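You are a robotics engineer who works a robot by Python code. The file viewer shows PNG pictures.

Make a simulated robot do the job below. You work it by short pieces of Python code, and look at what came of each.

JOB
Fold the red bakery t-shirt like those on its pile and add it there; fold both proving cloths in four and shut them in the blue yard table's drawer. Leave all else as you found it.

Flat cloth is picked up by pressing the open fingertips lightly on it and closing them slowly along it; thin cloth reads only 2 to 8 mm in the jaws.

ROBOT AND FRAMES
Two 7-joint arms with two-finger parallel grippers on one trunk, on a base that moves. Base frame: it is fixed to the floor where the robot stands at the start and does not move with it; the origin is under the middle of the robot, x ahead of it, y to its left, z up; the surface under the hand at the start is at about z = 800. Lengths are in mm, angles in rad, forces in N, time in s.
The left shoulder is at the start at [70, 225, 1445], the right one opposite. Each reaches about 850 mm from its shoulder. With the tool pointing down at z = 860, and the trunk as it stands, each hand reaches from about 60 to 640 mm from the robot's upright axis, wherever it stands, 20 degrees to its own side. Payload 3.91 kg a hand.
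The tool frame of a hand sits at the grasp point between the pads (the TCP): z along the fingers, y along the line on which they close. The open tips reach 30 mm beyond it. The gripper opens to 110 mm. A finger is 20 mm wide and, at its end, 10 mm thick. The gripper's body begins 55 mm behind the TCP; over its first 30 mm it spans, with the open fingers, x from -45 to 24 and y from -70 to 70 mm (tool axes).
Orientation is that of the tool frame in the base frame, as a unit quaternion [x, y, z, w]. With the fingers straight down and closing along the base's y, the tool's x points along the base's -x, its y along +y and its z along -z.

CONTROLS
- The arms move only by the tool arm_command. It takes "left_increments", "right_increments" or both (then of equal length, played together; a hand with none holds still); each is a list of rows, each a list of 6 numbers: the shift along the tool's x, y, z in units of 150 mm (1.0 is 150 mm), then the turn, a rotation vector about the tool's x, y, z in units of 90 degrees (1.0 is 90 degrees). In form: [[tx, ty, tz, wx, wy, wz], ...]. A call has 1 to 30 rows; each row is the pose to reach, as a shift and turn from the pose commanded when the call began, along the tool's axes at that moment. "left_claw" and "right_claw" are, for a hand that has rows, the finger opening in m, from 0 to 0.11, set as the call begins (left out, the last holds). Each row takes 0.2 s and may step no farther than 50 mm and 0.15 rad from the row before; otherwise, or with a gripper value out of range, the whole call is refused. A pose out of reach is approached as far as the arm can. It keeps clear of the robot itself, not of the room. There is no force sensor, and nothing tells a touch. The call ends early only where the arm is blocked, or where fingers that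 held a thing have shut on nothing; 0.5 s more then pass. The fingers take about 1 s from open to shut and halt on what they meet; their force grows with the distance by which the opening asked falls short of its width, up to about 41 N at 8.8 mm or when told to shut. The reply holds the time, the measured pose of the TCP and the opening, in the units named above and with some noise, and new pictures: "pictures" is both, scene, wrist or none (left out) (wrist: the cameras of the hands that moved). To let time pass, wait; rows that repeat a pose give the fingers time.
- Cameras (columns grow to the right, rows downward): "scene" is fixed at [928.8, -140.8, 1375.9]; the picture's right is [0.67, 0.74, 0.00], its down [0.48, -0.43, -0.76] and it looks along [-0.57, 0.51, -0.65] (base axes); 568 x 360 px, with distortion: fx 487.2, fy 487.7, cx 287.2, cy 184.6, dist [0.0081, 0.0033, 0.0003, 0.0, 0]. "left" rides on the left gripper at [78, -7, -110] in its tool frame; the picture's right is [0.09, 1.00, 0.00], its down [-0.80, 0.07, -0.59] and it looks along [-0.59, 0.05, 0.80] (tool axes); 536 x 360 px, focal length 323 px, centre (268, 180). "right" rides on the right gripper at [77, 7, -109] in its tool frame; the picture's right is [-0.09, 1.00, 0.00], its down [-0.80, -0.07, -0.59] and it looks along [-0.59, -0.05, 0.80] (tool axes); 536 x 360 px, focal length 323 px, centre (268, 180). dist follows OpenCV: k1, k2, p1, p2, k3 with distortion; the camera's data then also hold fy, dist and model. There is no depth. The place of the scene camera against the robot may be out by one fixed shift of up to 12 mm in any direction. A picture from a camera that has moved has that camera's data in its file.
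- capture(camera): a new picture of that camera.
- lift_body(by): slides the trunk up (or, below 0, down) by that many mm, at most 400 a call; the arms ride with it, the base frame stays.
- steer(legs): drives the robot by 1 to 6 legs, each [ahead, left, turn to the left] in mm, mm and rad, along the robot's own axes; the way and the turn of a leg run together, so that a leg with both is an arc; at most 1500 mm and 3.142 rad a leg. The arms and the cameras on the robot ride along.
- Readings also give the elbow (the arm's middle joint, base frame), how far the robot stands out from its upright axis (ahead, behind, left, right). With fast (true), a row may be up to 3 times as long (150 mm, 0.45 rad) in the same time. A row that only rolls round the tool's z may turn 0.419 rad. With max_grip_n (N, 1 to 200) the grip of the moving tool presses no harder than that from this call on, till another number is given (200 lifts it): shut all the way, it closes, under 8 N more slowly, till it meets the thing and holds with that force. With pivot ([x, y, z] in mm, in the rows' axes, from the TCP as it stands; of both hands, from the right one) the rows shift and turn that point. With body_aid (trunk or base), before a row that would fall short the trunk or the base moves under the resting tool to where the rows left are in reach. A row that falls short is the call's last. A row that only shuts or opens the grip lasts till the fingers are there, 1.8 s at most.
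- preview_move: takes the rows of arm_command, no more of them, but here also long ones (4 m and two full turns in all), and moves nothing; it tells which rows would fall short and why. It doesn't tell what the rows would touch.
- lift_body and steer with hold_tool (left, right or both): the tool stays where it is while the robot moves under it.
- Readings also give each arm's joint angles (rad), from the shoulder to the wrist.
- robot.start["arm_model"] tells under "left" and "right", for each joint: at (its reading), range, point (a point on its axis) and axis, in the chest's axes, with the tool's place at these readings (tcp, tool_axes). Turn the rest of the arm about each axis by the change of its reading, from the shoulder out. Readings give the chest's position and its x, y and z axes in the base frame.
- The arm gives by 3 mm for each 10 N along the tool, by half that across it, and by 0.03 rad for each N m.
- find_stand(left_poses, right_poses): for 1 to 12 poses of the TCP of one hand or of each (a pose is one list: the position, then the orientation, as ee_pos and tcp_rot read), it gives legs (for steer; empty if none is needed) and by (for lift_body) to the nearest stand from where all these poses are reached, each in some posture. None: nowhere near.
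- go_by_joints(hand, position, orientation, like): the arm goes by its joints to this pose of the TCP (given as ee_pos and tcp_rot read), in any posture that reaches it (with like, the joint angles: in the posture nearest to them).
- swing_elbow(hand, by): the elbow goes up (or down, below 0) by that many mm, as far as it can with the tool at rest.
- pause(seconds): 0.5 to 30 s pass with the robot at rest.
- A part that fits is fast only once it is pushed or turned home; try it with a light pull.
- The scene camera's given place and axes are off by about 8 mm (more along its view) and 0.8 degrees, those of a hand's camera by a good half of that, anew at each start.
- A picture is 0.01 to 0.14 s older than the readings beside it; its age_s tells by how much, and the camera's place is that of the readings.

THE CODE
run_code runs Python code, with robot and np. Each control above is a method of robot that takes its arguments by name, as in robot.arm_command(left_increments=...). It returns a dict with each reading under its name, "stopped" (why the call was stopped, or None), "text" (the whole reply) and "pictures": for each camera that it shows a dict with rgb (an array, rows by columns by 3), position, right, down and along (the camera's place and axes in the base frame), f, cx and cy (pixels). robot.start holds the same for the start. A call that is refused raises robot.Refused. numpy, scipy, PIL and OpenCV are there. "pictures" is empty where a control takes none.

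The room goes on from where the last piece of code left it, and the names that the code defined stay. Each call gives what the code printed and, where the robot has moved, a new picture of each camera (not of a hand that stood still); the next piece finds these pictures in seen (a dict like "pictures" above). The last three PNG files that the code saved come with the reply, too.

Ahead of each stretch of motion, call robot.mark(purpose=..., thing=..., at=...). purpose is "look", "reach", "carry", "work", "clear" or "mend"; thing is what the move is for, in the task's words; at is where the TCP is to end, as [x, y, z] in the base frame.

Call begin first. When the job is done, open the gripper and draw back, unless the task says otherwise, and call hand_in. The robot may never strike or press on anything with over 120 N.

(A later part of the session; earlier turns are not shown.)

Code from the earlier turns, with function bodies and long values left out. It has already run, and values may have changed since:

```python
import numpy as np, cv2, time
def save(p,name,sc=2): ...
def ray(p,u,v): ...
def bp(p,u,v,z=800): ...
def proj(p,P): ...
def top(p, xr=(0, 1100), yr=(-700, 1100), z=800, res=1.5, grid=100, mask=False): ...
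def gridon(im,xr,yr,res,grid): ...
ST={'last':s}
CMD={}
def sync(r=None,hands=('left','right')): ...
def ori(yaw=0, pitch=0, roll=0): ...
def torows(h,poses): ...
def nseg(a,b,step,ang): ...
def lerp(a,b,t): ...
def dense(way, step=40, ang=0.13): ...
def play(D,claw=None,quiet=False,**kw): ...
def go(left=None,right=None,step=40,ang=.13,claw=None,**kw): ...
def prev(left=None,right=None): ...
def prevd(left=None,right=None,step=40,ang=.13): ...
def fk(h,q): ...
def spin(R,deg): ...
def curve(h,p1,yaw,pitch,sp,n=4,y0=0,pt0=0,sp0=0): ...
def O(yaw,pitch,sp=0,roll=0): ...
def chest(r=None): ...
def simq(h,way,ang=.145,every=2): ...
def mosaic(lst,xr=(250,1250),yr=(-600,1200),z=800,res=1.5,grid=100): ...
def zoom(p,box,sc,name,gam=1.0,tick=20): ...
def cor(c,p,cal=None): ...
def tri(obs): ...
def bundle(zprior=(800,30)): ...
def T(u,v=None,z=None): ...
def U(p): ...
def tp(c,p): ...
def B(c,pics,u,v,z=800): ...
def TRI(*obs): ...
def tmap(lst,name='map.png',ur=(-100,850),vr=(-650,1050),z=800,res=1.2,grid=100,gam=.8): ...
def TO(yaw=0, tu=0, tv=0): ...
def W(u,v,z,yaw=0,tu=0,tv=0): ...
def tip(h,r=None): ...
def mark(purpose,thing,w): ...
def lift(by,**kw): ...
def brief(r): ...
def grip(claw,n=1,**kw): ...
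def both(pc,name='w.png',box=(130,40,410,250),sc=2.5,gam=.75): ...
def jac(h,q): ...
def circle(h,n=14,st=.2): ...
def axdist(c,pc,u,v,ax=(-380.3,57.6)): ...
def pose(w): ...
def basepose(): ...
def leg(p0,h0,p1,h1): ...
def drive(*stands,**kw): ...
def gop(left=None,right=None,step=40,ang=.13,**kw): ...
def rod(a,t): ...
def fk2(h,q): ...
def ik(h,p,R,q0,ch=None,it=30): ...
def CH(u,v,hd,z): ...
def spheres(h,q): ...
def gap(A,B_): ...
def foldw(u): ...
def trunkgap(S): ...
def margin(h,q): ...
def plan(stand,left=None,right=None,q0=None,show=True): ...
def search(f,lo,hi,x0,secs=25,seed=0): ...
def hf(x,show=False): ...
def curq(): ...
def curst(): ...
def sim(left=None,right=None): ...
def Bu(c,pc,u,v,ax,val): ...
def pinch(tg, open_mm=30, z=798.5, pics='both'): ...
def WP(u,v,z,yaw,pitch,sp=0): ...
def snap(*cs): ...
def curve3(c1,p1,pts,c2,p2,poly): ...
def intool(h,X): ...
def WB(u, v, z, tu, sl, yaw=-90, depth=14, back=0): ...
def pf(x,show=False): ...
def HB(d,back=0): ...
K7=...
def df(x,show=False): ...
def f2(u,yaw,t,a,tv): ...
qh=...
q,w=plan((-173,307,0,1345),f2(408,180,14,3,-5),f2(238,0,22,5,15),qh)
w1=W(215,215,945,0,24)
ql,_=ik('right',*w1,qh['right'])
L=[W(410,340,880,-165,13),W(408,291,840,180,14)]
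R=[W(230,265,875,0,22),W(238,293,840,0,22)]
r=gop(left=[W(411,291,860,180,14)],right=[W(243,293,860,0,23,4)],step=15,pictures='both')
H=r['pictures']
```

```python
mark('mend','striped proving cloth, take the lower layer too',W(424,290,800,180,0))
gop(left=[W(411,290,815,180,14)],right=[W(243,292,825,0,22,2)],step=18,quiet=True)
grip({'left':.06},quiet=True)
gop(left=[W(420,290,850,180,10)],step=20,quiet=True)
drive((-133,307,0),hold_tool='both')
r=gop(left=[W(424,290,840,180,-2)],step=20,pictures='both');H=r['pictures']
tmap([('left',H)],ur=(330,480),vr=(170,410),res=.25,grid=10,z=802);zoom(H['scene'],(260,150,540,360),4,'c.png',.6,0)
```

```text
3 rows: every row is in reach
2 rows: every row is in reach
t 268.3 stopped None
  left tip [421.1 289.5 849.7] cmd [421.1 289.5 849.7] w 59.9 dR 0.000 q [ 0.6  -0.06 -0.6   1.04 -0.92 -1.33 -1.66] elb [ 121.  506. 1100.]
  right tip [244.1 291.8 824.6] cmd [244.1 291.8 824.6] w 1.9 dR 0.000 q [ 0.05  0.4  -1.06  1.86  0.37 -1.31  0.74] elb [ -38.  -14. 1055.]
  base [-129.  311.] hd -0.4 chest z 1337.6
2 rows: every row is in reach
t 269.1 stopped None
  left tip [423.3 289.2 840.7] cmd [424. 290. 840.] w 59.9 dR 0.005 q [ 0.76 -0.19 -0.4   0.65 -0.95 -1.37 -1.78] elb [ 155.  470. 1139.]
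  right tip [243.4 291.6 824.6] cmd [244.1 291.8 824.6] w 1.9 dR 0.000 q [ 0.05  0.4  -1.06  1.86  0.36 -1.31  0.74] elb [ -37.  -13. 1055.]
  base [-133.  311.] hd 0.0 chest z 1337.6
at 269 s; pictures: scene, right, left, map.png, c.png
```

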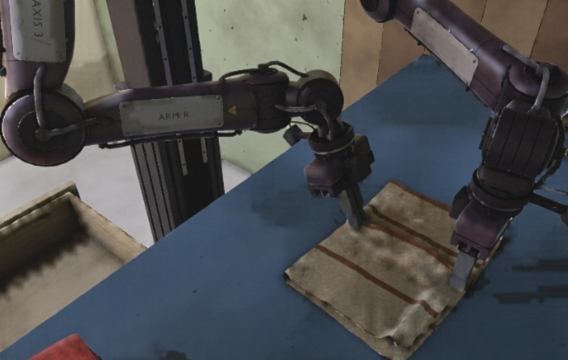

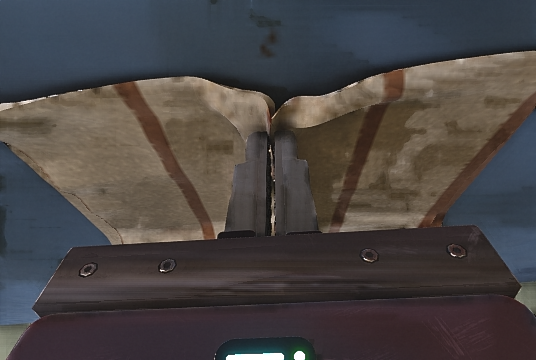

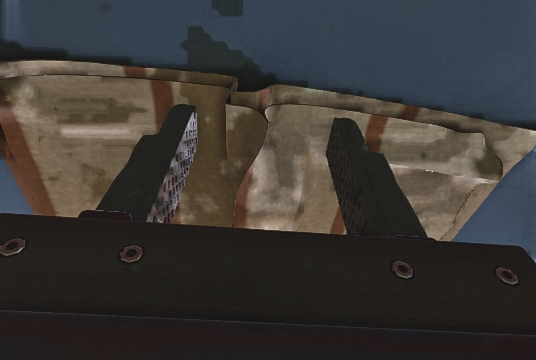

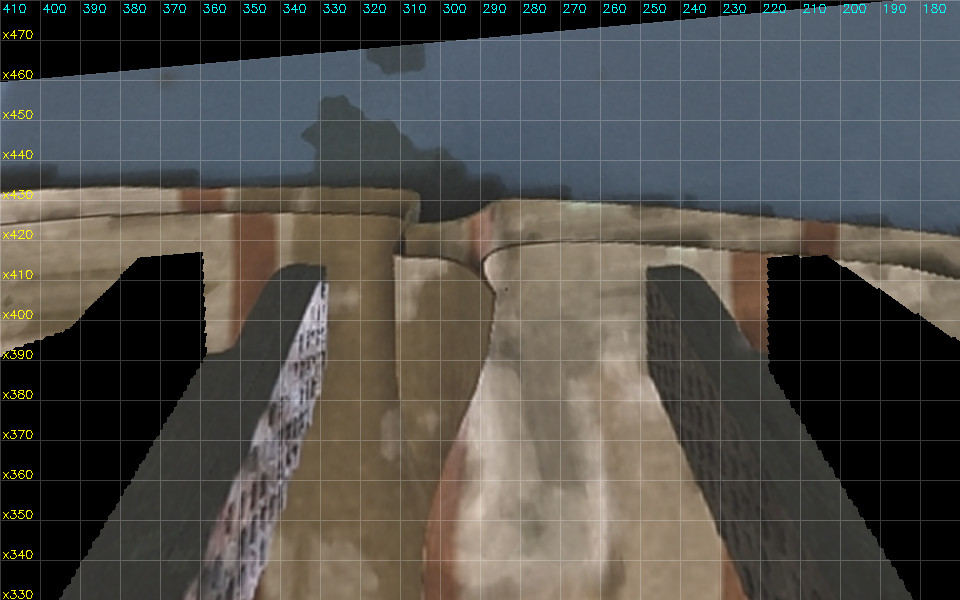

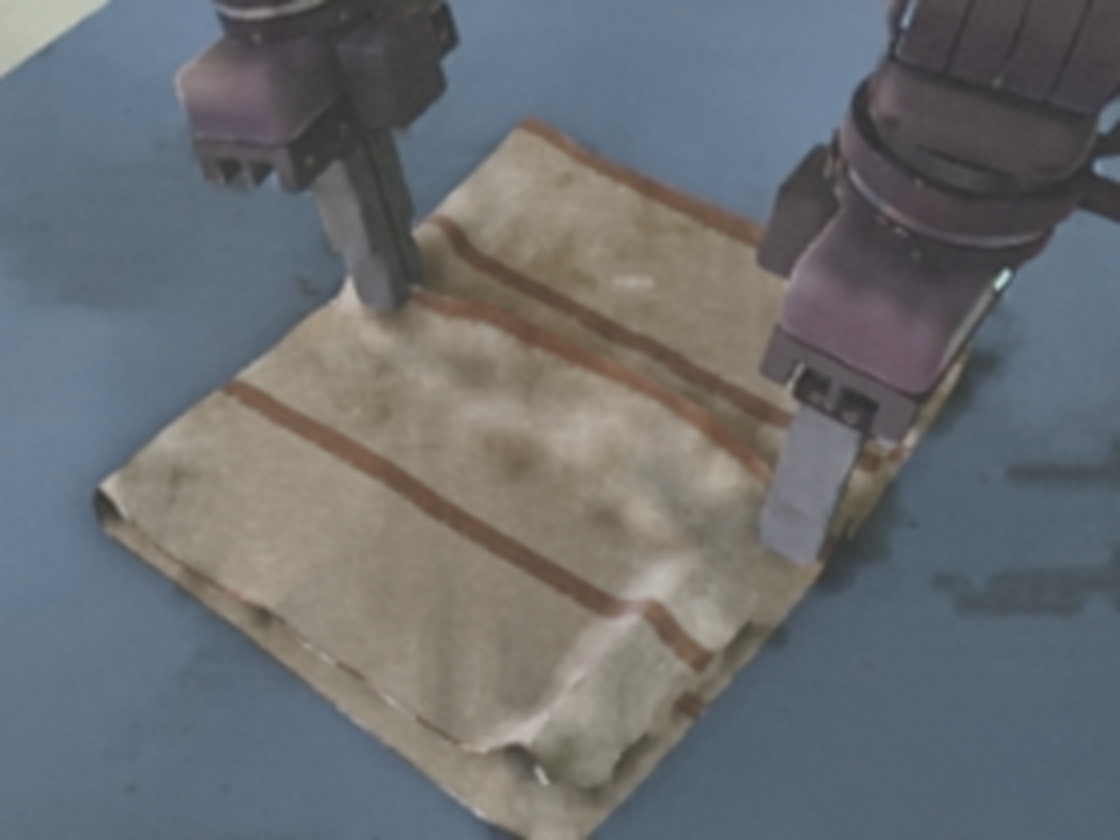

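```python
gop(left=[W(423,292,815,180,-2),W(423,292,799,180,-2)],step=[25,6])
grip({'left':0},max_grip_n=7.5,quiet=True);r=grip({'left':0},n=3,max_grip_n=200,pictures='both');both(r['pictures'],'a.png',box=(60,0,476,250),sc=2.5,gam=.65)
mark('work','striped proving cloth, second fold',W(243,215,820,0,22,15))
r=gop(left=[W(423,292,825,180,-1),W(423,292,865,180,2)],right=[W(243,292,828,0,22,2),W(243,293,865,0,23,4)],step=15,pictures='both');H=r['pictures']
both(H,'b.png',box=(60,0,476,250),sc=1.7,gam=.65);zoom(H['scene'],(260,150,540,360),4,'c.png',.6,0)
```

```text
5 rows: every row is in reach
t 270.7 stopped None
  left tip [423.1 291.4 802.6] cmd [423. 292. 799.] w 59.9 dR 0.003 q [ 0.8  -0.2  -0.52  0.5  -0.79 -1.22 -1.89] elb [ 160.  467. 1146.]
  right tip [243.3 291.8 825. ] cmd [244.1 291.8 824.6] w 1.9 dR 0.002 q [ 0.05  0.39 -1.06  1.86  0.36 -1.3   0.74] elb [ -38.  -13. 1055.]
  base [-133.  311.] hd 0.0 chest z 1337.7
t 275.5 stopped None
  left tip [424.4 291.4 802.6] cmd [423. 292. 799.] w 4.9 dR 0.006 q [ 0.8  -0.2  -0.51  0.49 -0.79 -1.21 -1.89] elb [ 162.  467. 1148.]
  right tip [243.3 291.8 825. ] cmd [244.1 291.8 824.6] w 1.9 dR 0.002 q [ 0.05  0.39 -1.06  1.86  0.36 -1.3   0.74] elb [ -38.  -13. 1055.]
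  base [-133.  311.] hd 0.0 chest z 1337.7
5 rows: every row is in reach
t 277.7 stopped None
  left tip [422.2 292.4 865.2] cmd [423. 292. 865.] w 4.9 dR 0.004 q [ 0.68 -0.18 -0.38  0.85 -1.04 -1.46 -1.69] elb [ 139.  476. 1121.]
  right tip [242.6 293.4 864.8] cmd [243. 293. 865.] w 1.9 dR 0.002 q [ 0.06  0.43 -1.06  1.98  0.38 -1.38  0.74] elb [ -35.  -23. 1059.]
  base [-133.  311.] hd 0.0 chest z 1337.3
at 278 s; pictures: scene, right, left, a.png, b.png, c.png
```

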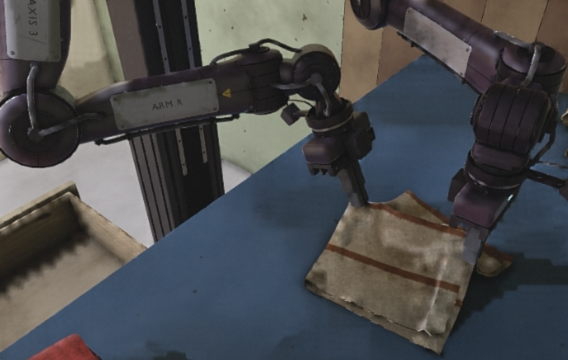

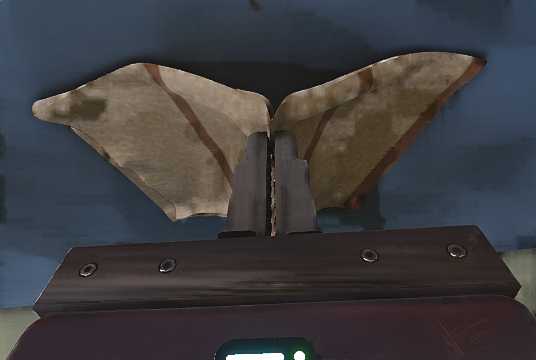

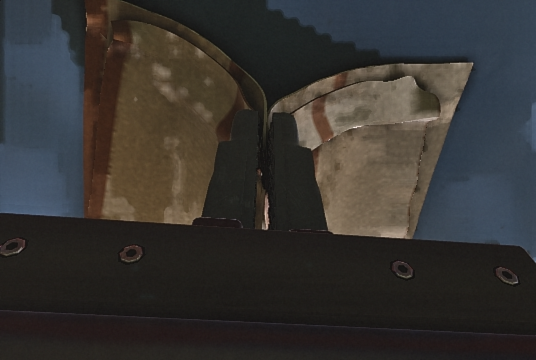

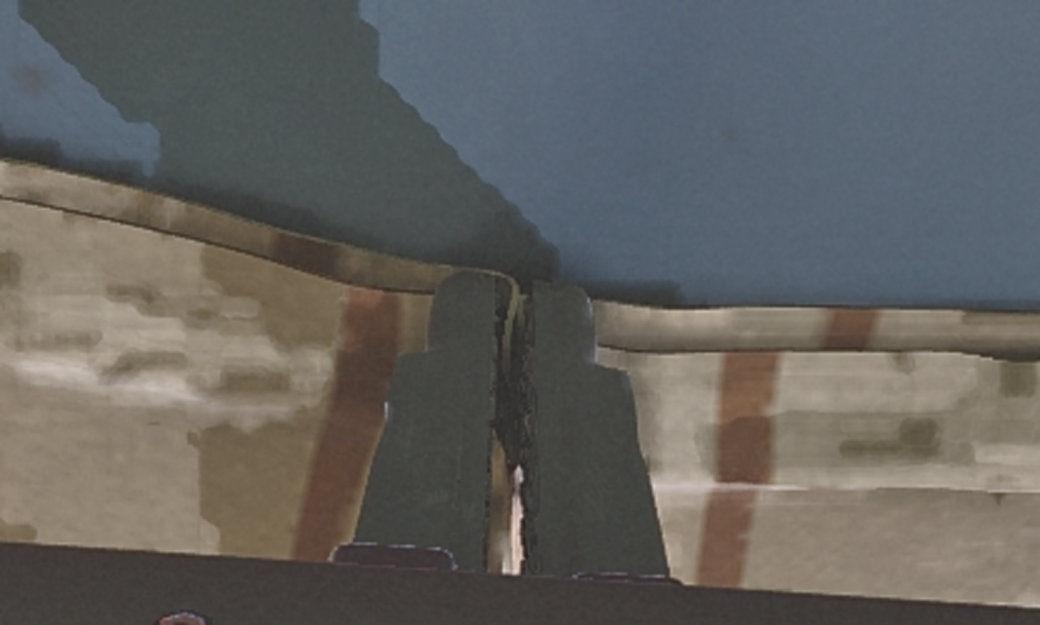

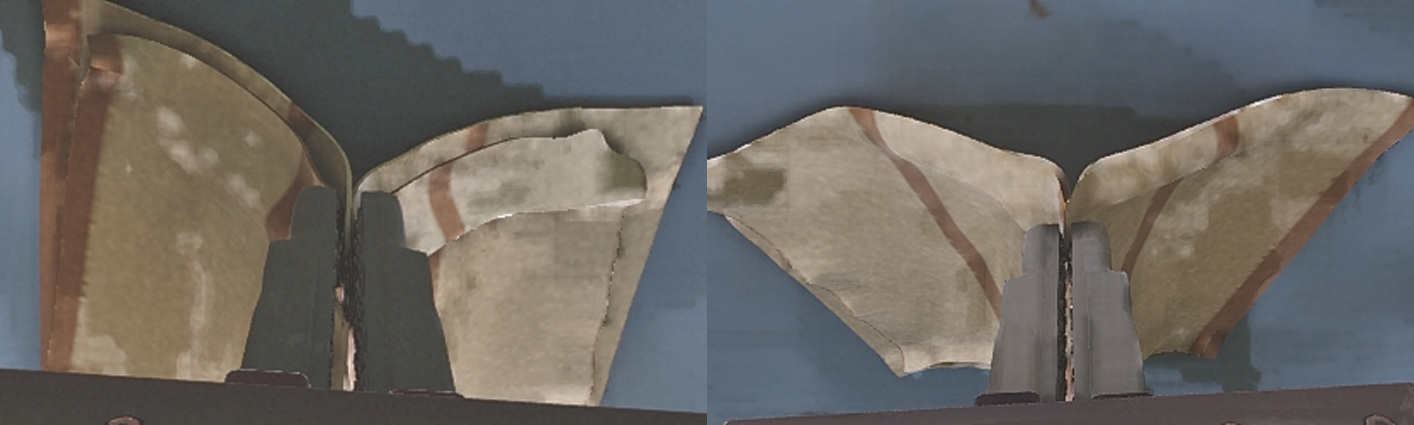

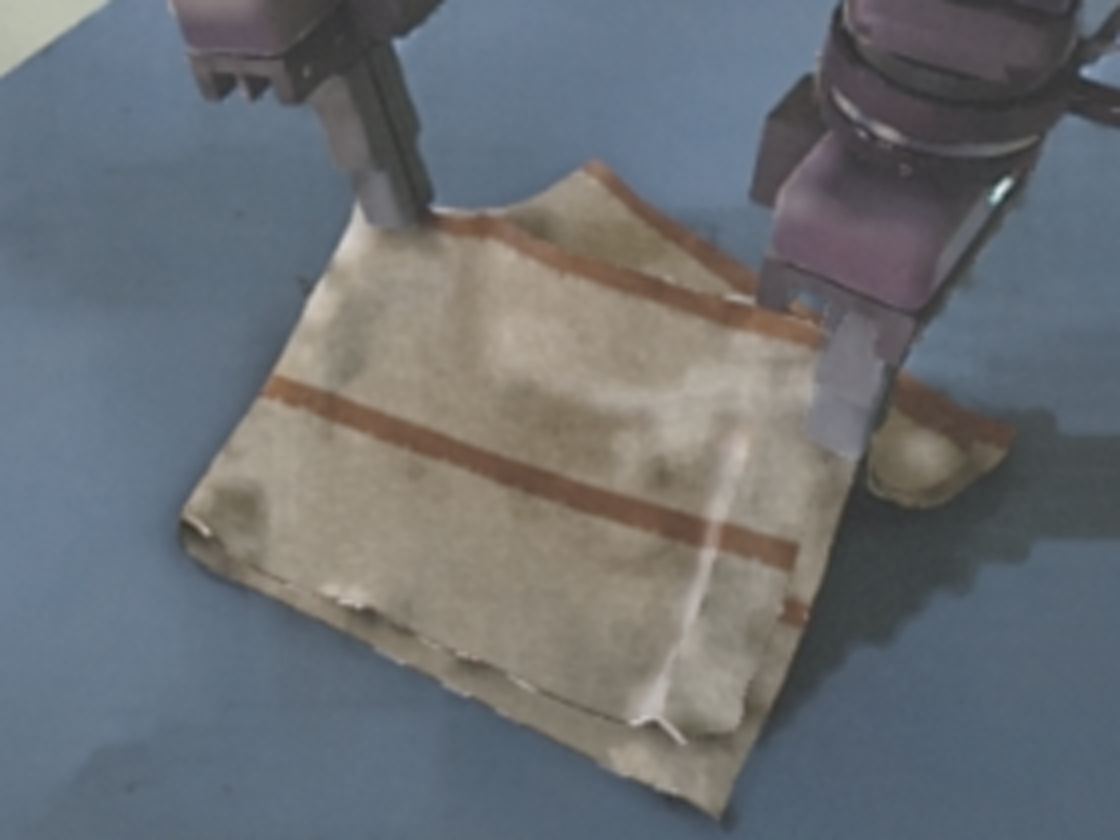

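```python
L=[W(425,300,960,180,9,-5),W(425,340,972,180,10,-6)];R=[W(245,300,968,0,27,15),W(245,340,985,0,27,18)]
sim(L+[W(425,322,935,180,9,-5),W(423,195,818,180,6,-6)],R+[W(245,320,948,0,26,15),W(243,185,820,0,22,12)])
r=gop(left=L,right=R,step=20,pictures='both');H=r['pictures']
both(H,'b.png',box=(60,0,476,250),sc=1.7,gam=.65);zoom(H['scene'],(260,80,540,340),3.5,'c.png',.6,0)
```

```text
0 l [ 0.7 -0.2 -0.4  0.8 -1.  -1.4 -1.7] e0.00 elb[ 140  470 1130] | r [ 0.   0.4 -1.   2.   0.4 -1.4  0.7] e0.00 elb[ -40  -20 1060] gap 89 trunk 31 joint 33
1 l [ 0.6 -0.3 -0.   1.2 -1.4 -1.8 -1.6] e0.00 elb[ 110  440 1120] | r [-0.1  0.3 -0.8  2.3  0.3 -1.4  0.6] e0.00 elb[ -90    0 1050] gap 44 trunk 9 joint 11
2 l [ 0.6 -0.4  0.2  1.3 -1.4 -1.9 -1.7] e0.00 elb[ 100  420 1110] | r [-0.1  0.3 -0.9  2.2  0.3 -1.4  0.6] e0.00 elb[ -70   20 1040] gap 6 trunk 0 joint 1
3 l [ 0.6 -0.2 -0.1  1.1 -1.4 -1.6 -1.5] e0.00 elb[ 110  470 1110] | r [-0.1  0.3 -0.8  2.2  0.3 -1.4  0.6] e0.00 elb[ -80   10 1050] gap 55 trunk 23 joint 27
4 l [ 0.9 -0.3 -0.7  0.4 -0.7 -1.  -1.8] e0.00 elb[ 150  430 1170] | r [-0.5 -0.  -0.1  2.  -0.2 -1.1  0.3] e0.00 elb[-190  100 1060] gap 113 trunk 14 joint -5
9 rows: every row is in reach
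t 282.8 stopped None
  left tip [424.8 340.7 971.3] cmd [425. 340. 972.] w 4.9 dR 0.006 q [ 1.51  0.33 -1.73  1.4  -1.21 -0.13 -0.51] elb [ 229.  612. 1317.]
  right tip [244.7 341.3 985.3] cmd [245. 340. 985.] w 1.9 dR 0.005 q [-0.04  0.31 -0.9   2.25  0.3  -1.44  0.65] elb [ -61.    9. 1047.]
  base [-133.  311.] hd 0.0 chest z 1337.4
at 283 s; pictures: scene, right, left, b.png, c.png
```

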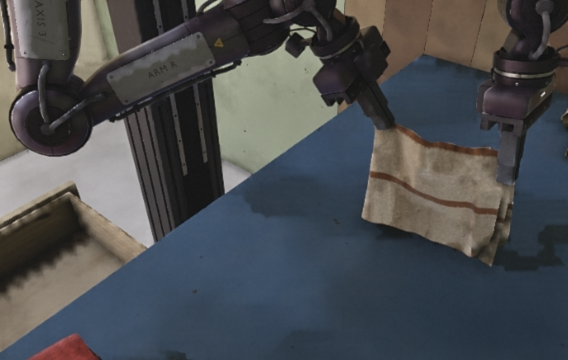

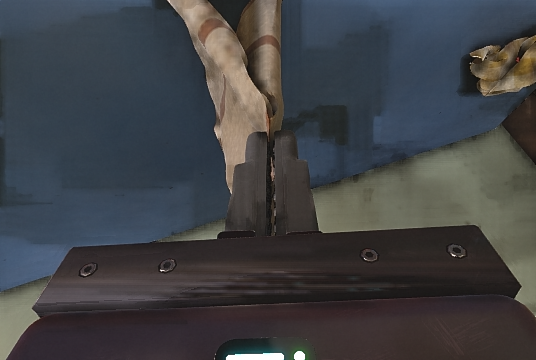

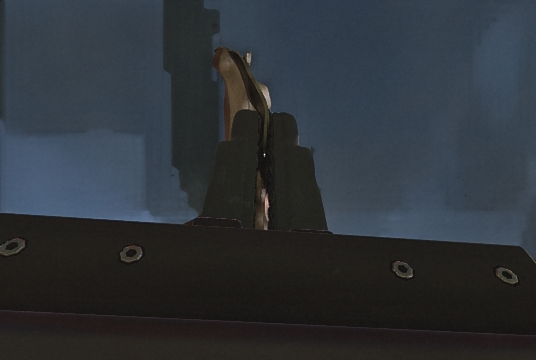

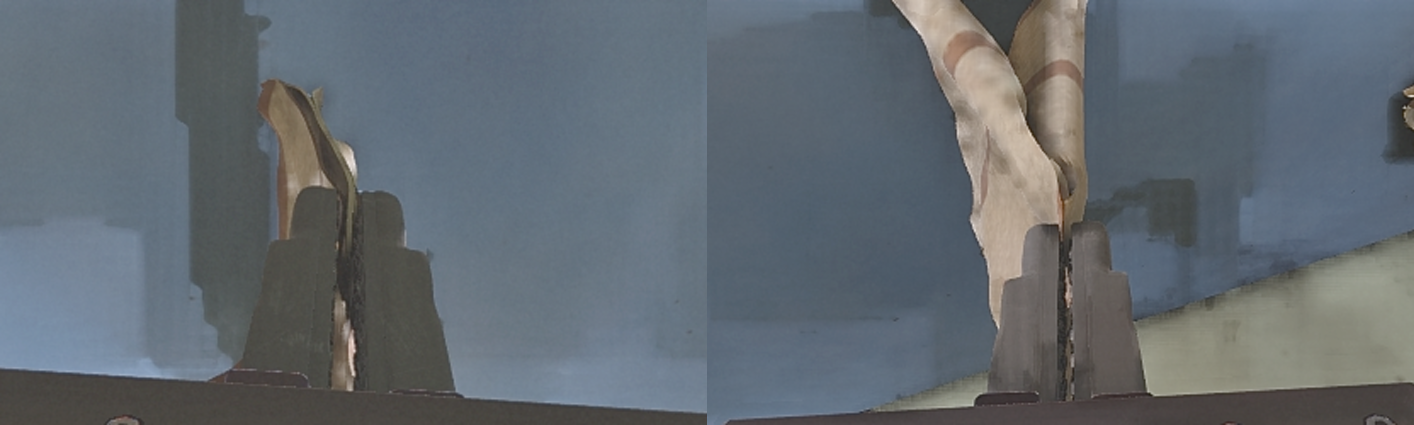

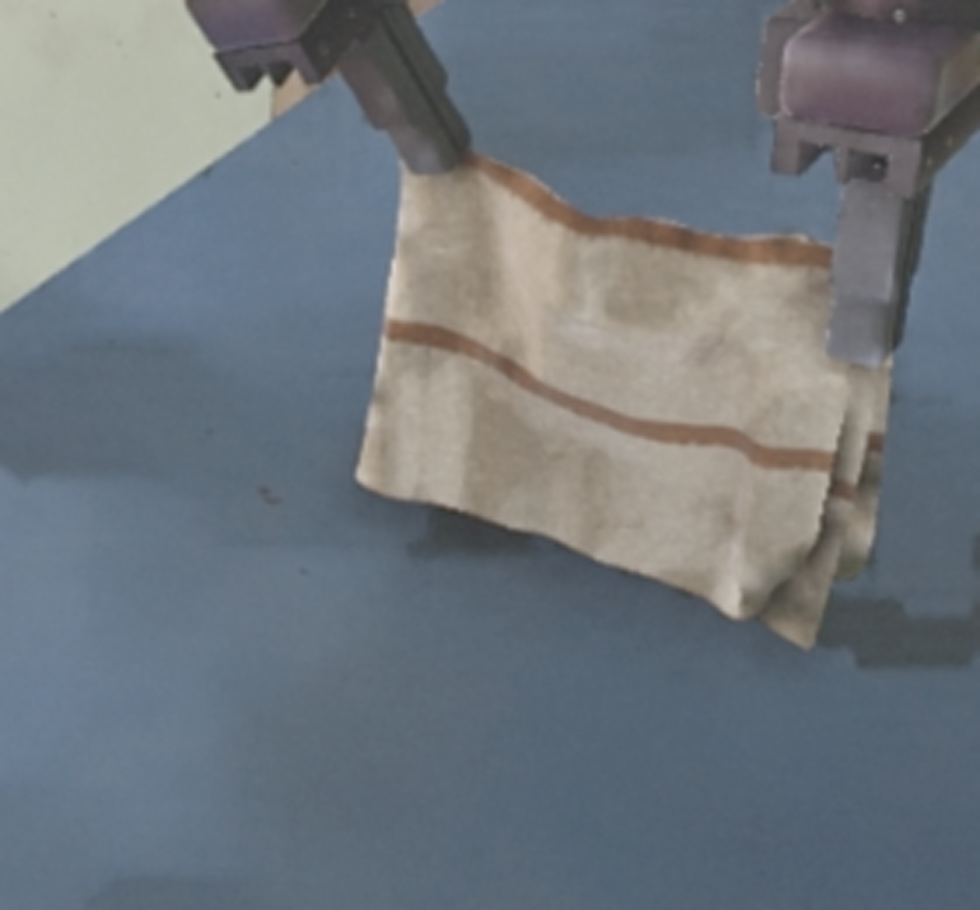

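```python
L=[W(424,330,945,180,9,-5),W(424,285,915,180,8,-5),W(421,185,818,180,7,-4)];R=[W(245,330,978,0,26,17),W(245,280,945,0,25,15),W(241,152,816,0,22,12)]
sim(L,R)
r=gop(left=L,right=R,step=18,pictures='both');H=r['pictures']
both(H,'b.png',box=(60,0,476,250),sc=1.7,gam=.65);zoom(H['scene'],(240,160,500,360),4,'c.png',.6,0)
```

```text
0 l [ 1.5  0.3 -1.7  1.4 -1.2 -0.1 -0.5] e0.00 elb[ 220  610 1320] | r [-0.1  0.3 -0.9  2.2  0.3 -1.4  0.6] e0.00 elb[ -70   20 1040] gap 126 trunk 29 joint 48
1 l [ 1.5  0.2 -1.8  1.3 -1.2 -0.1 -0.6] e0.00 elb[ 230  590 1300] | r [-0.1  0.3 -0.8  2.2  0.3 -1.4  0.6] e0.00 elb[ -80   20 1040] gap 119 trunk 30 joint 46
2 l [ 1.4  0.1 -1.8  1.1 -1.1 -0.1 -0.6] e0.00 elb[ 230  540 1290] | r [-0.3  0.2 -0.6  2.2  0.2 -1.4  0.4] e0.00 elb[-140   30 1050] gap 122 trunk 35 joint 55
3 l [ 0.9 -0.4 -0.8  0.3 -0.7 -1.  -1.8] e0.00 elb[ 160  410 1180] | r [-0.5 -0.3  0.1  2.  -0.3 -1.1  0. ] e0.00 elb[-190  160 1070] gap 127 trunk 6 joint -19
17 rows: left hand would fall short: row 15, 16, 17 (row 15: the arm would meet the robot's body; short by 3.0 mm and 0.0 rad; the last pose is in reach with the trunk moved by -100.0 mm; with body_aid the robot looks for a place from which the rows are in reach)
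Traceback (most recent call last):
  File "code108", line 4, in <module>
    r=gop(left=L,right=R,step=18,pictures='both');H=r['pictures']
  File "code34", line 20, in gop
    if 'every row' not in pv['text']: raise Exception('not in reach')
                                      ^^^^^^^^^^^^^^^^^^^^^^^^^^^^^^^
Exception: not in reach
at 284 s; pictures: scene
```

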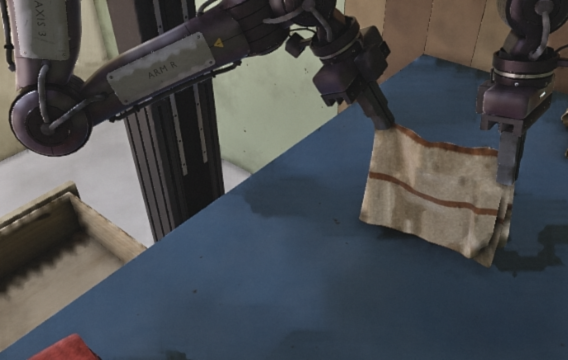

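```python
L=[W(400,352,948,180,9,-5),W(400,302,915,180,8,-6),W(397,200,818,180,8,-8)];R=[W(221,352,981,0,24,17),W(221,297,945,0,23,15),W(218,168,816,0,22,8)]
r=gop(left=L,right=R,step=18,pictures='both');H=r['pictures']
both(H,'b.png',box=(60,0,476,250),sc=1.7,gam=.65);zoom(H['scene'],(240,160,500,360),4,'c.png',.6,0)
```

```text
17 rows: every row is in reach
t 287.7 stopped None
  left tip [397.2 200.2 817.1] cmd [397. 200. 818.] w 4.9 dR 0.006 q [ 1.19 -0.19 -1.86  0.74 -0.95 -0.14 -0.62] elb [ 207.  459. 1224.]
  right tip [217.  168.5 816.5] cmd [218. 168. 816.] w 1.9 dR 0.004 q [-0.59  0.14 -0.2   2.06 -0.09 -1.05  0.33] elb [-212.   49. 1079.]
  base [-133.  311.] hd 0.0 chest z 1337.4
at 288 s; pictures: scene, right, left, b.png, c.png
```

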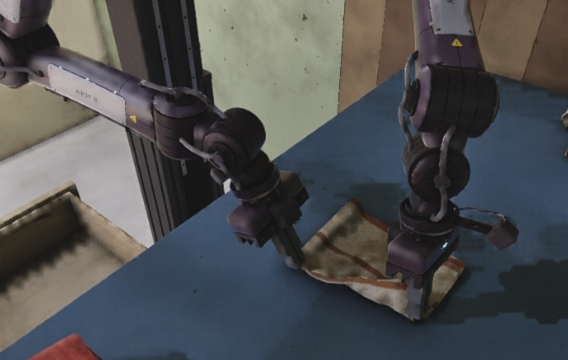

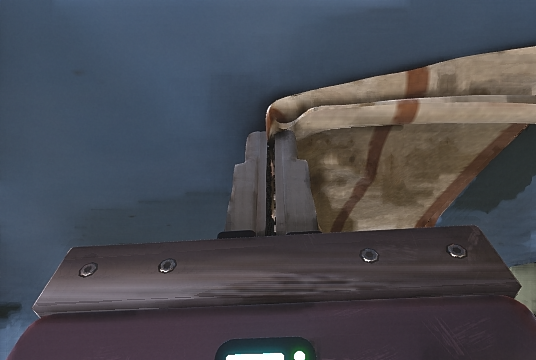

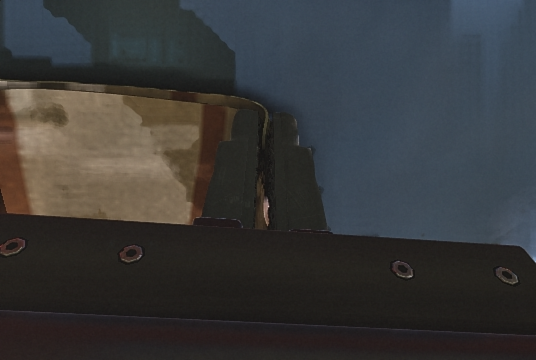

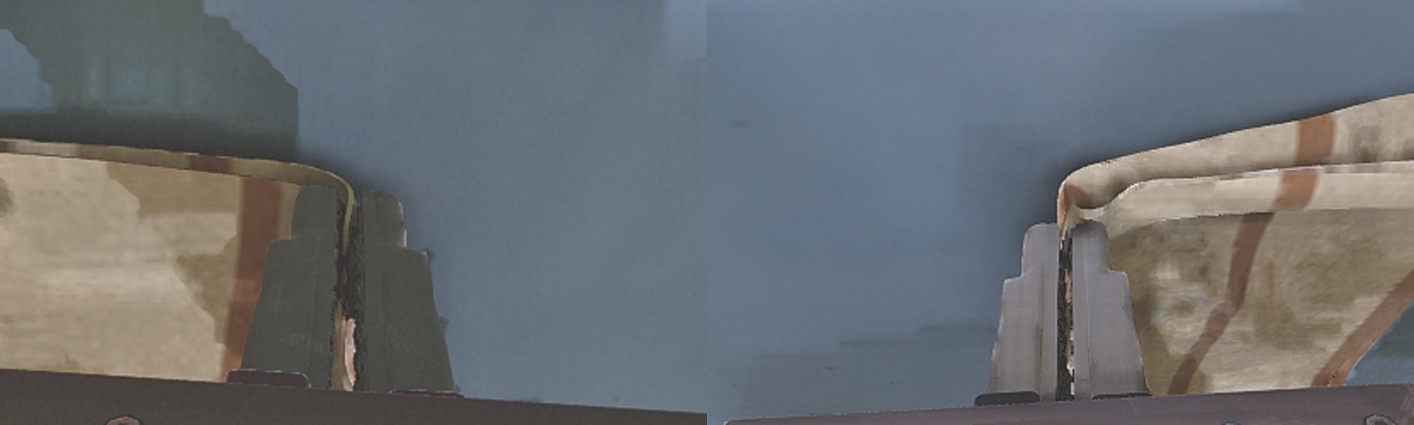

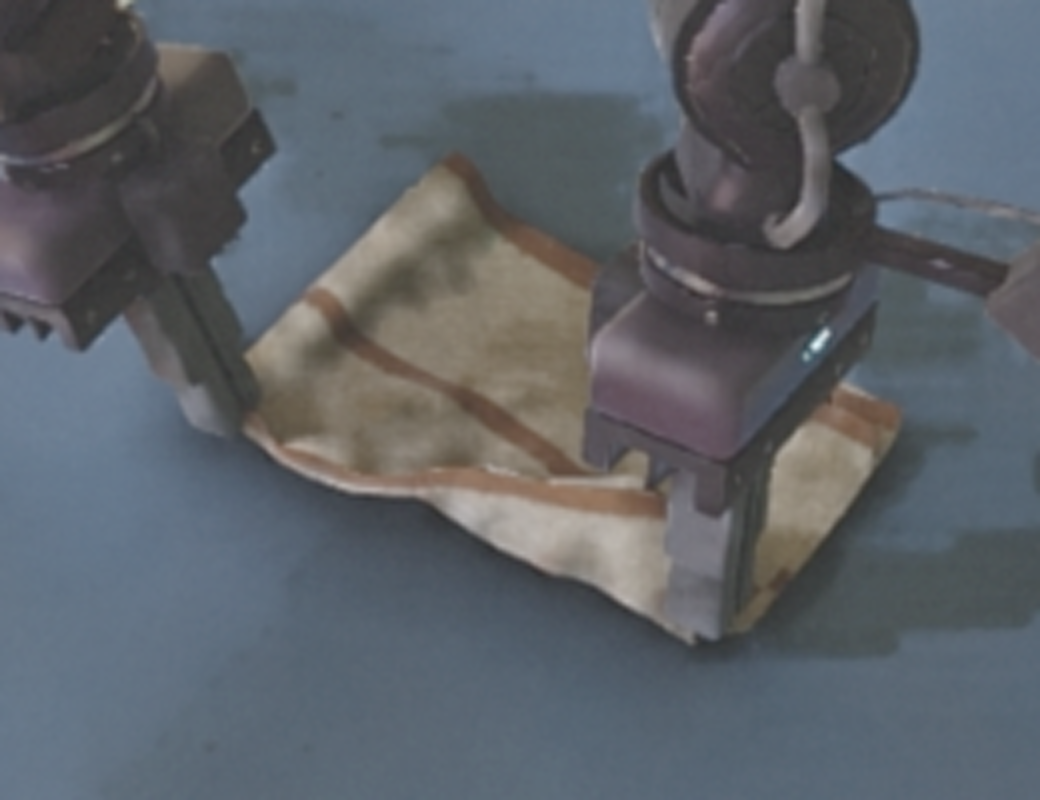

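```python
print(B('scene',H,350,286,801),B('scene',H,370,300,801),Bu('scene',H,352,279,1,185))
mark('reach','striped proving cloth, middle of its fold',W(303,185,810,0,24,0))
R=[W(222,168,848,3,24,4),W(300,184,846,8,26,0),W(302,184,809,8,26,0)]
sim([CMD['left']]*3,R);pv=prevd(right=R,step=20)
if 'every row' in pv['text']:
    grip({'right':.048},n=2,quiet=True)
    r=gop(right=R,step=[16,25,12],pictures='both');H=r['pictures']
    both(H,'b.png',box=(60,0,476,250),sc=2.5,gam=.65);zoom(H['scene'],(240,160,500,360),4,'c.png',.6,0)
```

```text
[295.1 193.9 801. ] [331.2 191.2 801. ] [301.7 185.  830.3]
0 l [ 1.2 -0.2 -1.9  0.7 -1.  -0.1 -0.7] e0.00 elb[ 200  450 1220] | r [-0.6  0.1 -0.2  2.  -0.1 -1.1  0.3] e0.00 elb[-210   50 1070] gap 127 trunk 26 joint 25
1 l [ 1.2 -0.2 -1.9  0.7 -1.  -0.1 -0.7] e0.00 elb[ 200  450 1220] | r [-0.5  0.3 -0.4  2.1  0.2 -1.1  0.3] e0.00 elb[-190    0 1080] gap 122 trunk 26 joint 25
2 l [ 1.2 -0.2 -1.9  0.7 -1.  -0.1 -0.7] e0.00 elb[ 200  450 1220] | r [-0.2  0.3 -0.5  1.9  0.3 -1.2  0.2] e0.00 elb[-100    0 1050] gap 48 trunk 26 joint 25
3 l [ 1.2 -0.2 -1.9  0.7 -1.  -0.1 -0.7] e0.00 elb[ 200  450 1220] | r [-0.2  0.3 -0.5  1.8  0.2 -1.1  0.2] e0.00 elb[-100   10 1050] gap 46 trunk 26 joint 25
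8 rows: every row is in reach
11 rows: every row is in reach
t 291.5 stopped None
  left tip [397.5 200.  817.4] cmd [397. 200. 818.] w 4.9 dR 0.007 q [ 1.19 -0.19 -1.86  0.75 -0.95 -0.14 -0.62] elb [ 207.  459. 1225.]
  right tip [301.6 184.7 809.5] cmd [302. 184. 809.] w 48.3 dR 0.004 q [-0.2   0.32 -0.56  1.84  0.26 -1.11  0.26] elb [-102.    1. 1052.]
  base [-133.  311.] hd 0.0 chest z 1337.4
at 291 s; pictures: scene, right, b.png, c.png
```

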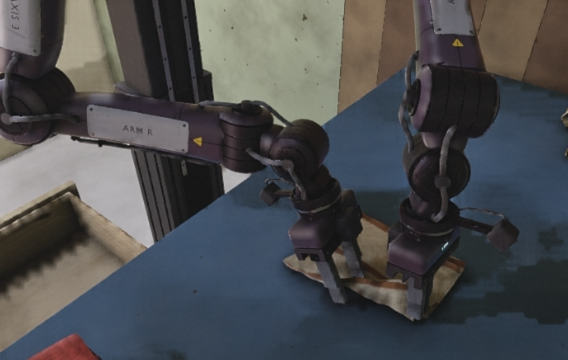

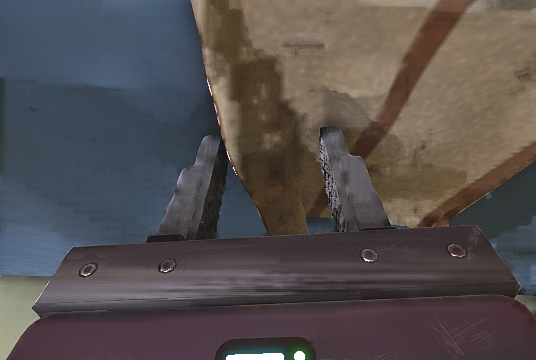

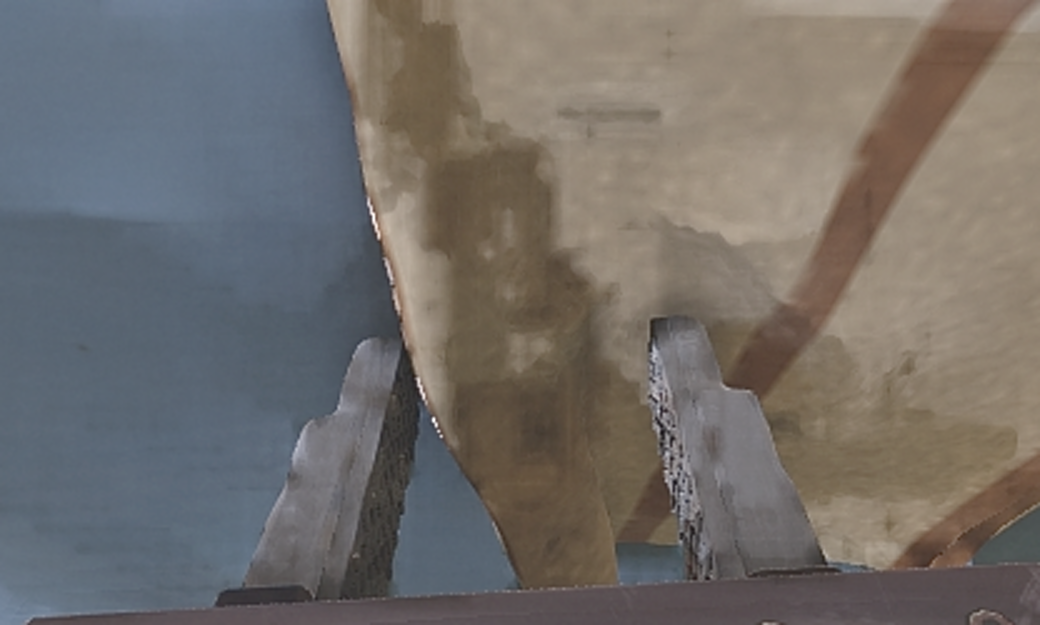

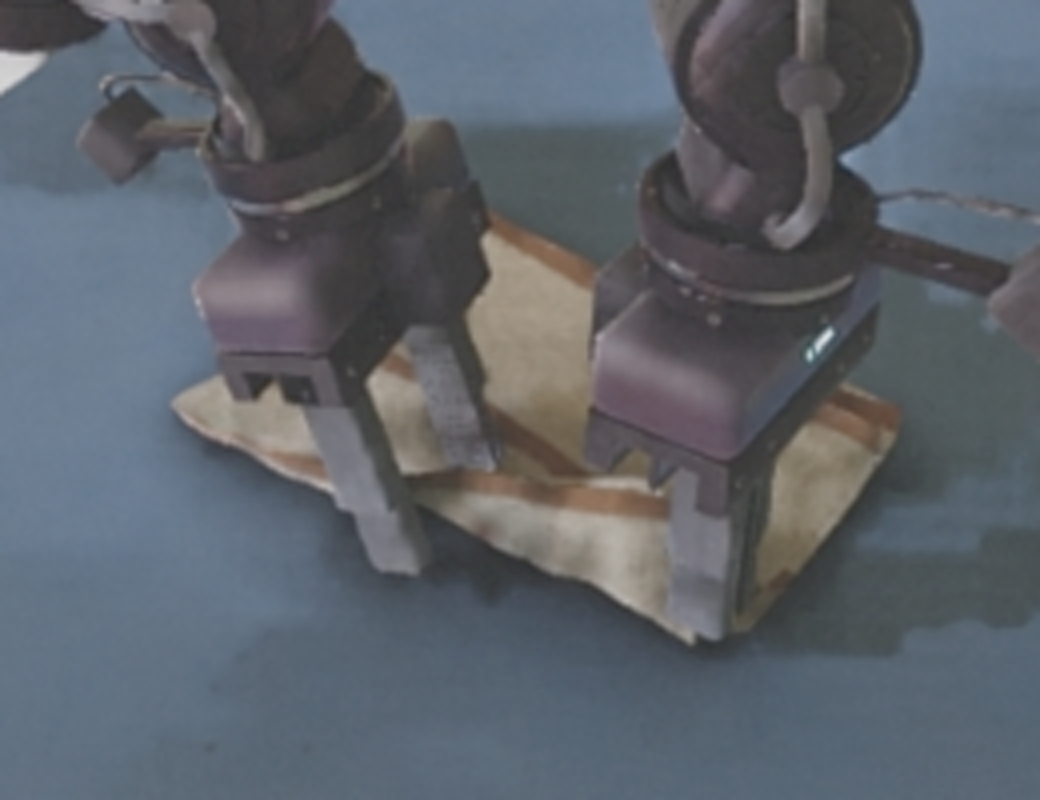

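```python
r=play({'right':[W(302,185,807,8,26,0)]*2},{'right':0},max_grip_n=7.5,quiet=True);r=grip({'right':0},n=3,max_grip_n=200,pictures='both');both(r['pictures'],'a.png',box=(60,0,476,250),sc=2.5,gam=.65)
if r['right_width']>3.5:
    mark('clear','striped proving cloth',W(400,400,930,-140,10))
    grip({'left':.05},n=2,quiet=True)
    L=[W(402,198,880,180,8,-8),W(400,420,940,-120,10)];sim(L,[CMD['right']]*2)
    r=gop(left=L,step=[18,40],pictures='both');H=r['pictures'];zoom(H['scene'],(240,160,500,360),4,'c.png',.6,0)
```

```text
t 295.0 stopped None
  left tip [397.4 199.8 817.3] cmd [397. 200. 818.] w 4.9 dR 0.006 q [ 1.19 -0.19 -1.86  0.74 -0.95 -0.14 -0.62] elb [ 207.  459. 1225.]
  right tip [301.7 185.6 808.4] cmd [302. 185. 807.] w 3.5 dR 0.003 q [-0.2   0.32 -0.56  1.83  0.25 -1.11  0.25] elb [-103.    3. 1051.]
  base [-133.  311.] hd 0.0 chest z 1337.4
at 295 s; pictures: scene, right, a.png
```

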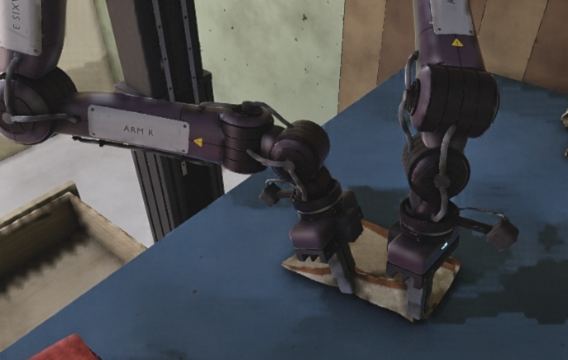

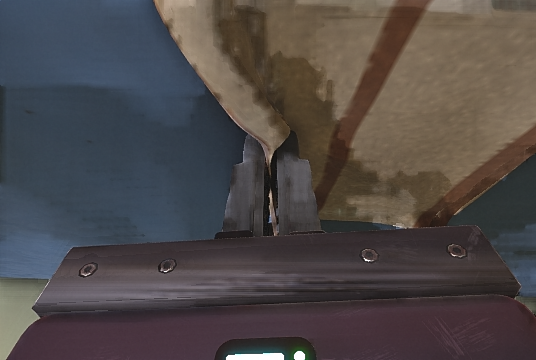

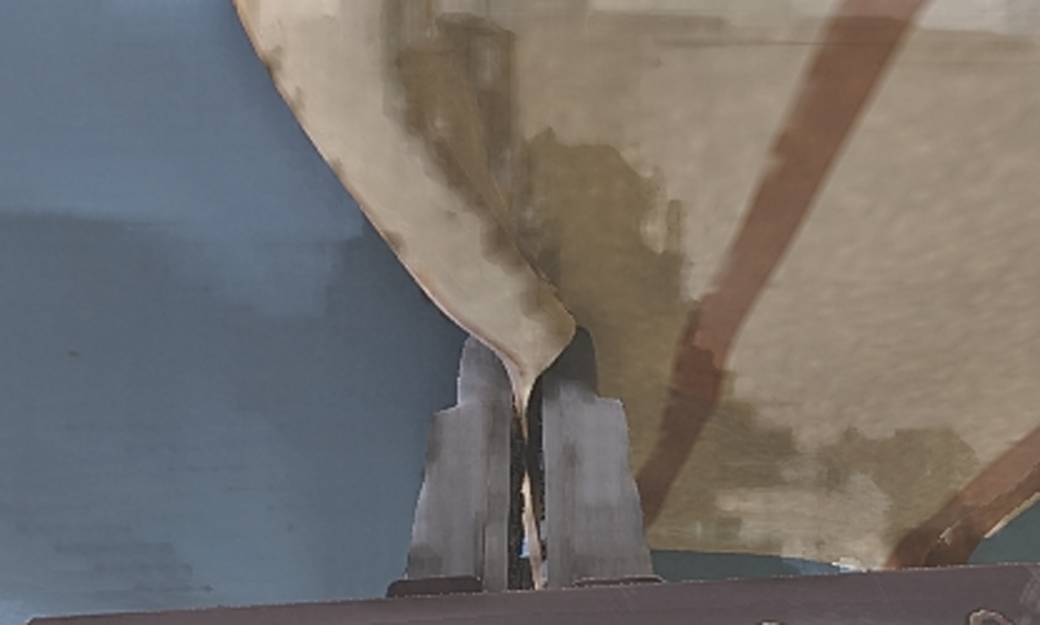

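```python
P=snap()
print(brief(ST['last']))
```

```text
t 295.0 stopped None
  left tip [397.4 199.8 817.3] cmd [397. 200. 818.] w 4.9 dR 0.006 q [ 1.19 -0.19 -1.86  0.74 -0.95 -0.14 -0.62] elb [ 207.  459. 1225.]
  right tip [301.7 185.6 808.4] cmd [302. 185. 807.] w 3.5 dR 0.003 q [-0.2   0.32 -0.56  1.83  0.25 -1.11  0.25] elb [-103.    3. 1051.]
  base [-133.  311.] hd 0.0 chest z 1337.4
None
at 295 s; pictures: none, as the robot has not moved
```

```python
zoom(P['scene'],(0,0,568,360),2,'s.png',tick=0)
both(P)
```

```text
at 295 s; pictures: s.png, w.png
```

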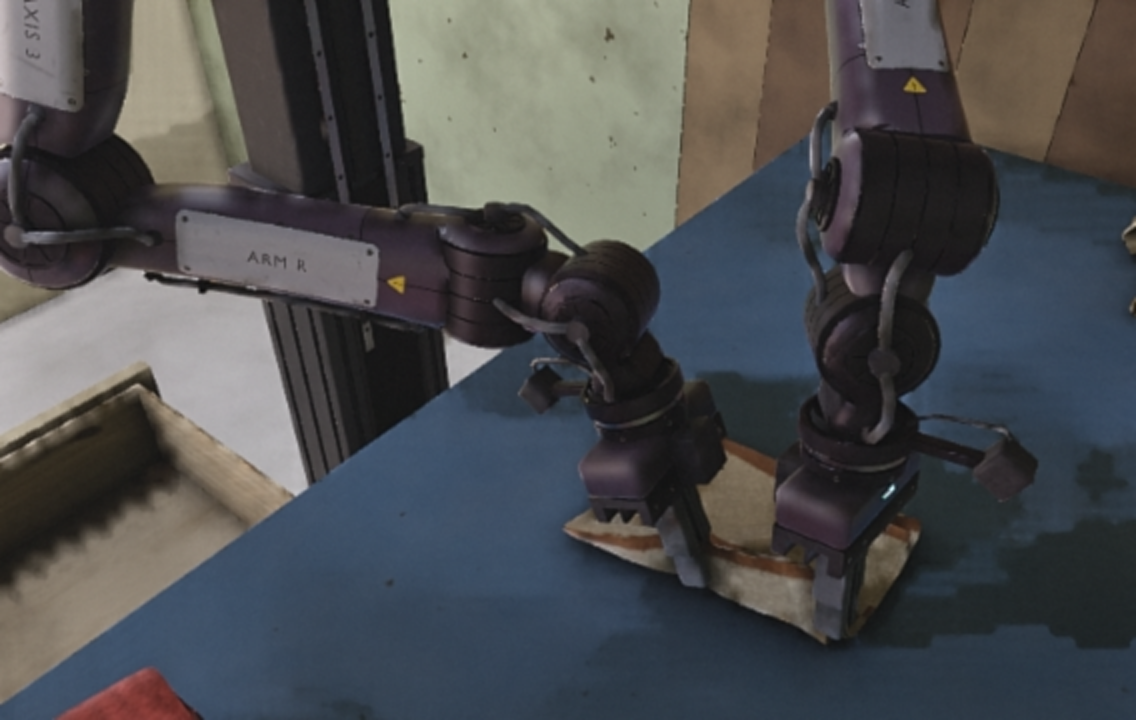

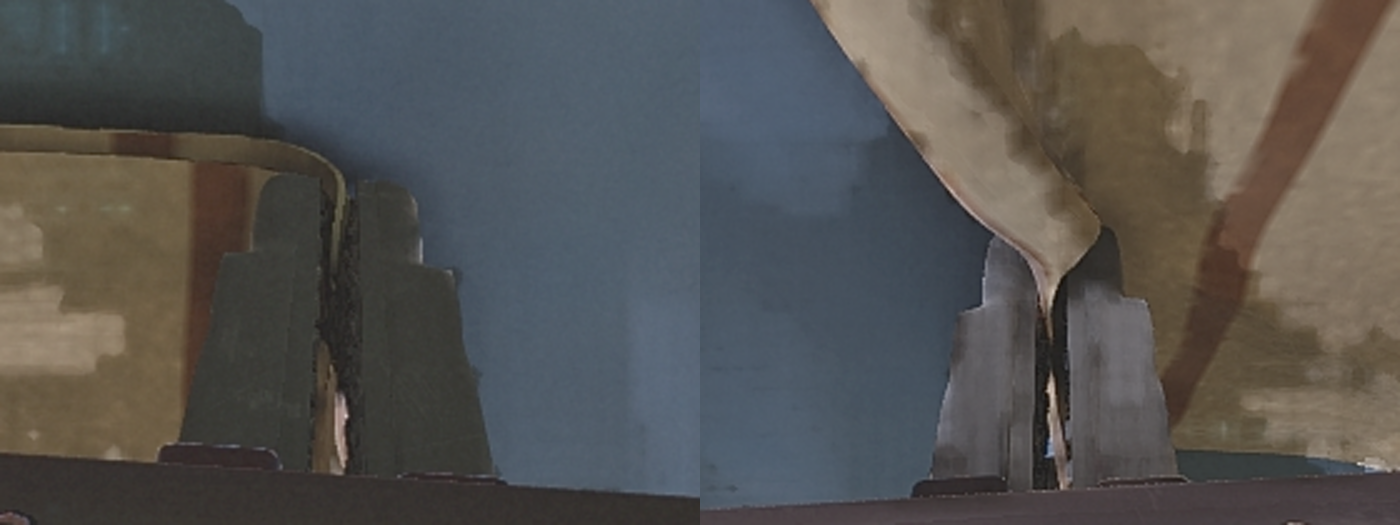

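```python
L=[W(402,198,880,180,8,-8),W(400,420,960,-120,10)]
sim(left=L)
R=[W(280,170,900,5,20,0),W(200,120,1010,0,15,0),W(-140,-120,1010,0,0,-10),W(-140,-165,830,0,0,-12),W(-140,-350,690,0,0,-25)]
sim(right=R)
prevd(left=L);prevd(right=R)
```

```text
0 l [ 1.2 -0.2 -1.9  0.7 -1.  -0.1 -0.7] e0.00 elb[ 200  450 1220] gap 999 trunk 26 joint 25
1 l [ 1.3 -0.2 -1.8  0.8 -1.1 -0.1 -0.6] e0.00 elb[ 210  470 1260] gap 999 trunk 34 joint 36
2 l [ 1.3  0.5 -1.5  1.5 -1.4 -0.3  0.4] e0.00 elb[ 200  660 1270] gap 999 trunk 49 joint 62
0 r [-0.2  0.3 -0.5  1.8  0.2 -1.1  0.3] e0.00 elb[-100   10 1050] gap 999 trunk 78 joint 104
1 r [-0.2  0.3 -0.4  2.1  0.2 -1.5  0.2] e0.00 elb[-110   10 1050] gap 999 trunk 76 joint 41
2 r [-0.1  0.7 -0.6  2.5  0.9 -1.9 -0. ] e0.00 elb[ -90  -90 1100] gap 999 trunk 66 joint -44
3 r [-0.8 -0.4  1.   2.5  1.5 -2.  -2.4] e0.29 elb[-270  170 1130] gap 999 trunk -22 joint -50
4 r [ 0.5 -0.3  2.1  2.1  0.9 -1.3 -3. ] e0.02 elb[  60  150 1070] gap 999 trunk -25 joint 0
5 r [ 0.5  0.3  2.5  1.2  0.2 -0.7 -2.9] e0.00 elb[  50  -30 1090] gap 999 trunk 53 joint 0
11 rows: every row is in reach
29 rows: right hand would fall short: row 8, 9, 10, 11, 12, 13, 14, 15, 16, 17, 18, 19, 20, 21, 22, 23, 24, 25, 26, 27 (row 8: joint 4, 5, 7 at its end (1 is at the shoulder); short by 34.0 mm and 0.035 rad; another posture of the arm reaches the last pose; with body_aid the robot looks for a place from which the rows are in reach)
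at 295 s; pictures: scene
```

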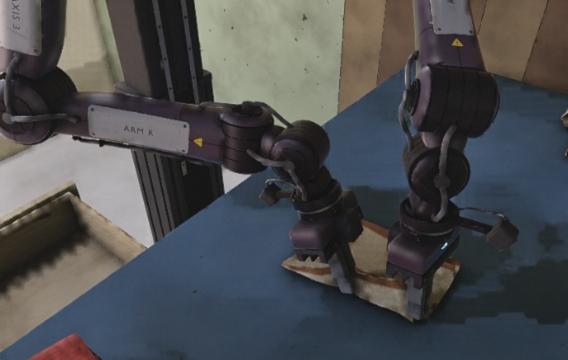

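```python
R=[W(305,160,900,8,28,-3),W(300,80,1000,5,32,-10),W(150,-130,1030,0,25,-30),W(-20,-210,1020,0,5,-38),W(-140,-215,960,0,-3,-35),W(-140,-175,830,0,0,-22),W(-140,-350,690,0,0,-25)]
sim(right=R)
prevd(right=R)
```

```text
0 r [-0.2  0.3 -0.5  1.8  0.2 -1.1  0.3] e0.00 elb[-100   10 1050] gap 999 trunk 78 joint 104
1 r [-0.1  0.4 -0.6  2.1  0.3 -1.3  0.2] e0.00 elb[ -90  -30 1060] gap 999 trunk 83 joint 67
2 r [-0.2  0.6 -0.4  2.3  0.4 -1.5  0.2] e0.00 elb[-100  -80 1090] gap 999 trunk 97 joint 31
3 r [-0.6  0.3  0.1  2.5  1.5 -1.3 -1.4] e0.06 elb[-210  -10 1090] gap 999 trunk 81 joint 0
4 r [-0.1 -0.4  1.   2.5  1.5 -1.2 -2.7] e0.12 elb[ -90  180 1050] gap 999 trunk -10 joint 0
5 r [ 1.  -0.1  2.3  2.4  0.3 -1.2 -3. ] e0.03 elb[ 180   90 1170] gap 999 trunk 16 joint 0
6 r [ 0.9 -0.   2.5  2.1  0.3 -1.2 -3. ] e0.00 elb[ 160   80 1140] gap 999 trunk 55 joint 0
7 r [ 0.5  0.3  2.5  1.2  0.2 -0.7 -2.9] e0.00 elb[  60  -30 1090] gap 999 trunk 62 joint 5
33 rows: right hand would fall short: row 10, 11, 12, 13, 14, 15, 16, 17, 18, 19, 20, 21, 22, 23, 24, 25, 26, 27, 28, 29, 30 (row 10: joint 4, 5 at its end (1 is at the shoulder); short by 18.0 mm and 0.017 rad; another posture of the arm reaches the last pose; with body_aid the robot looks for a place from which the rows are in reach)
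at 295 s; pictures: scene
```

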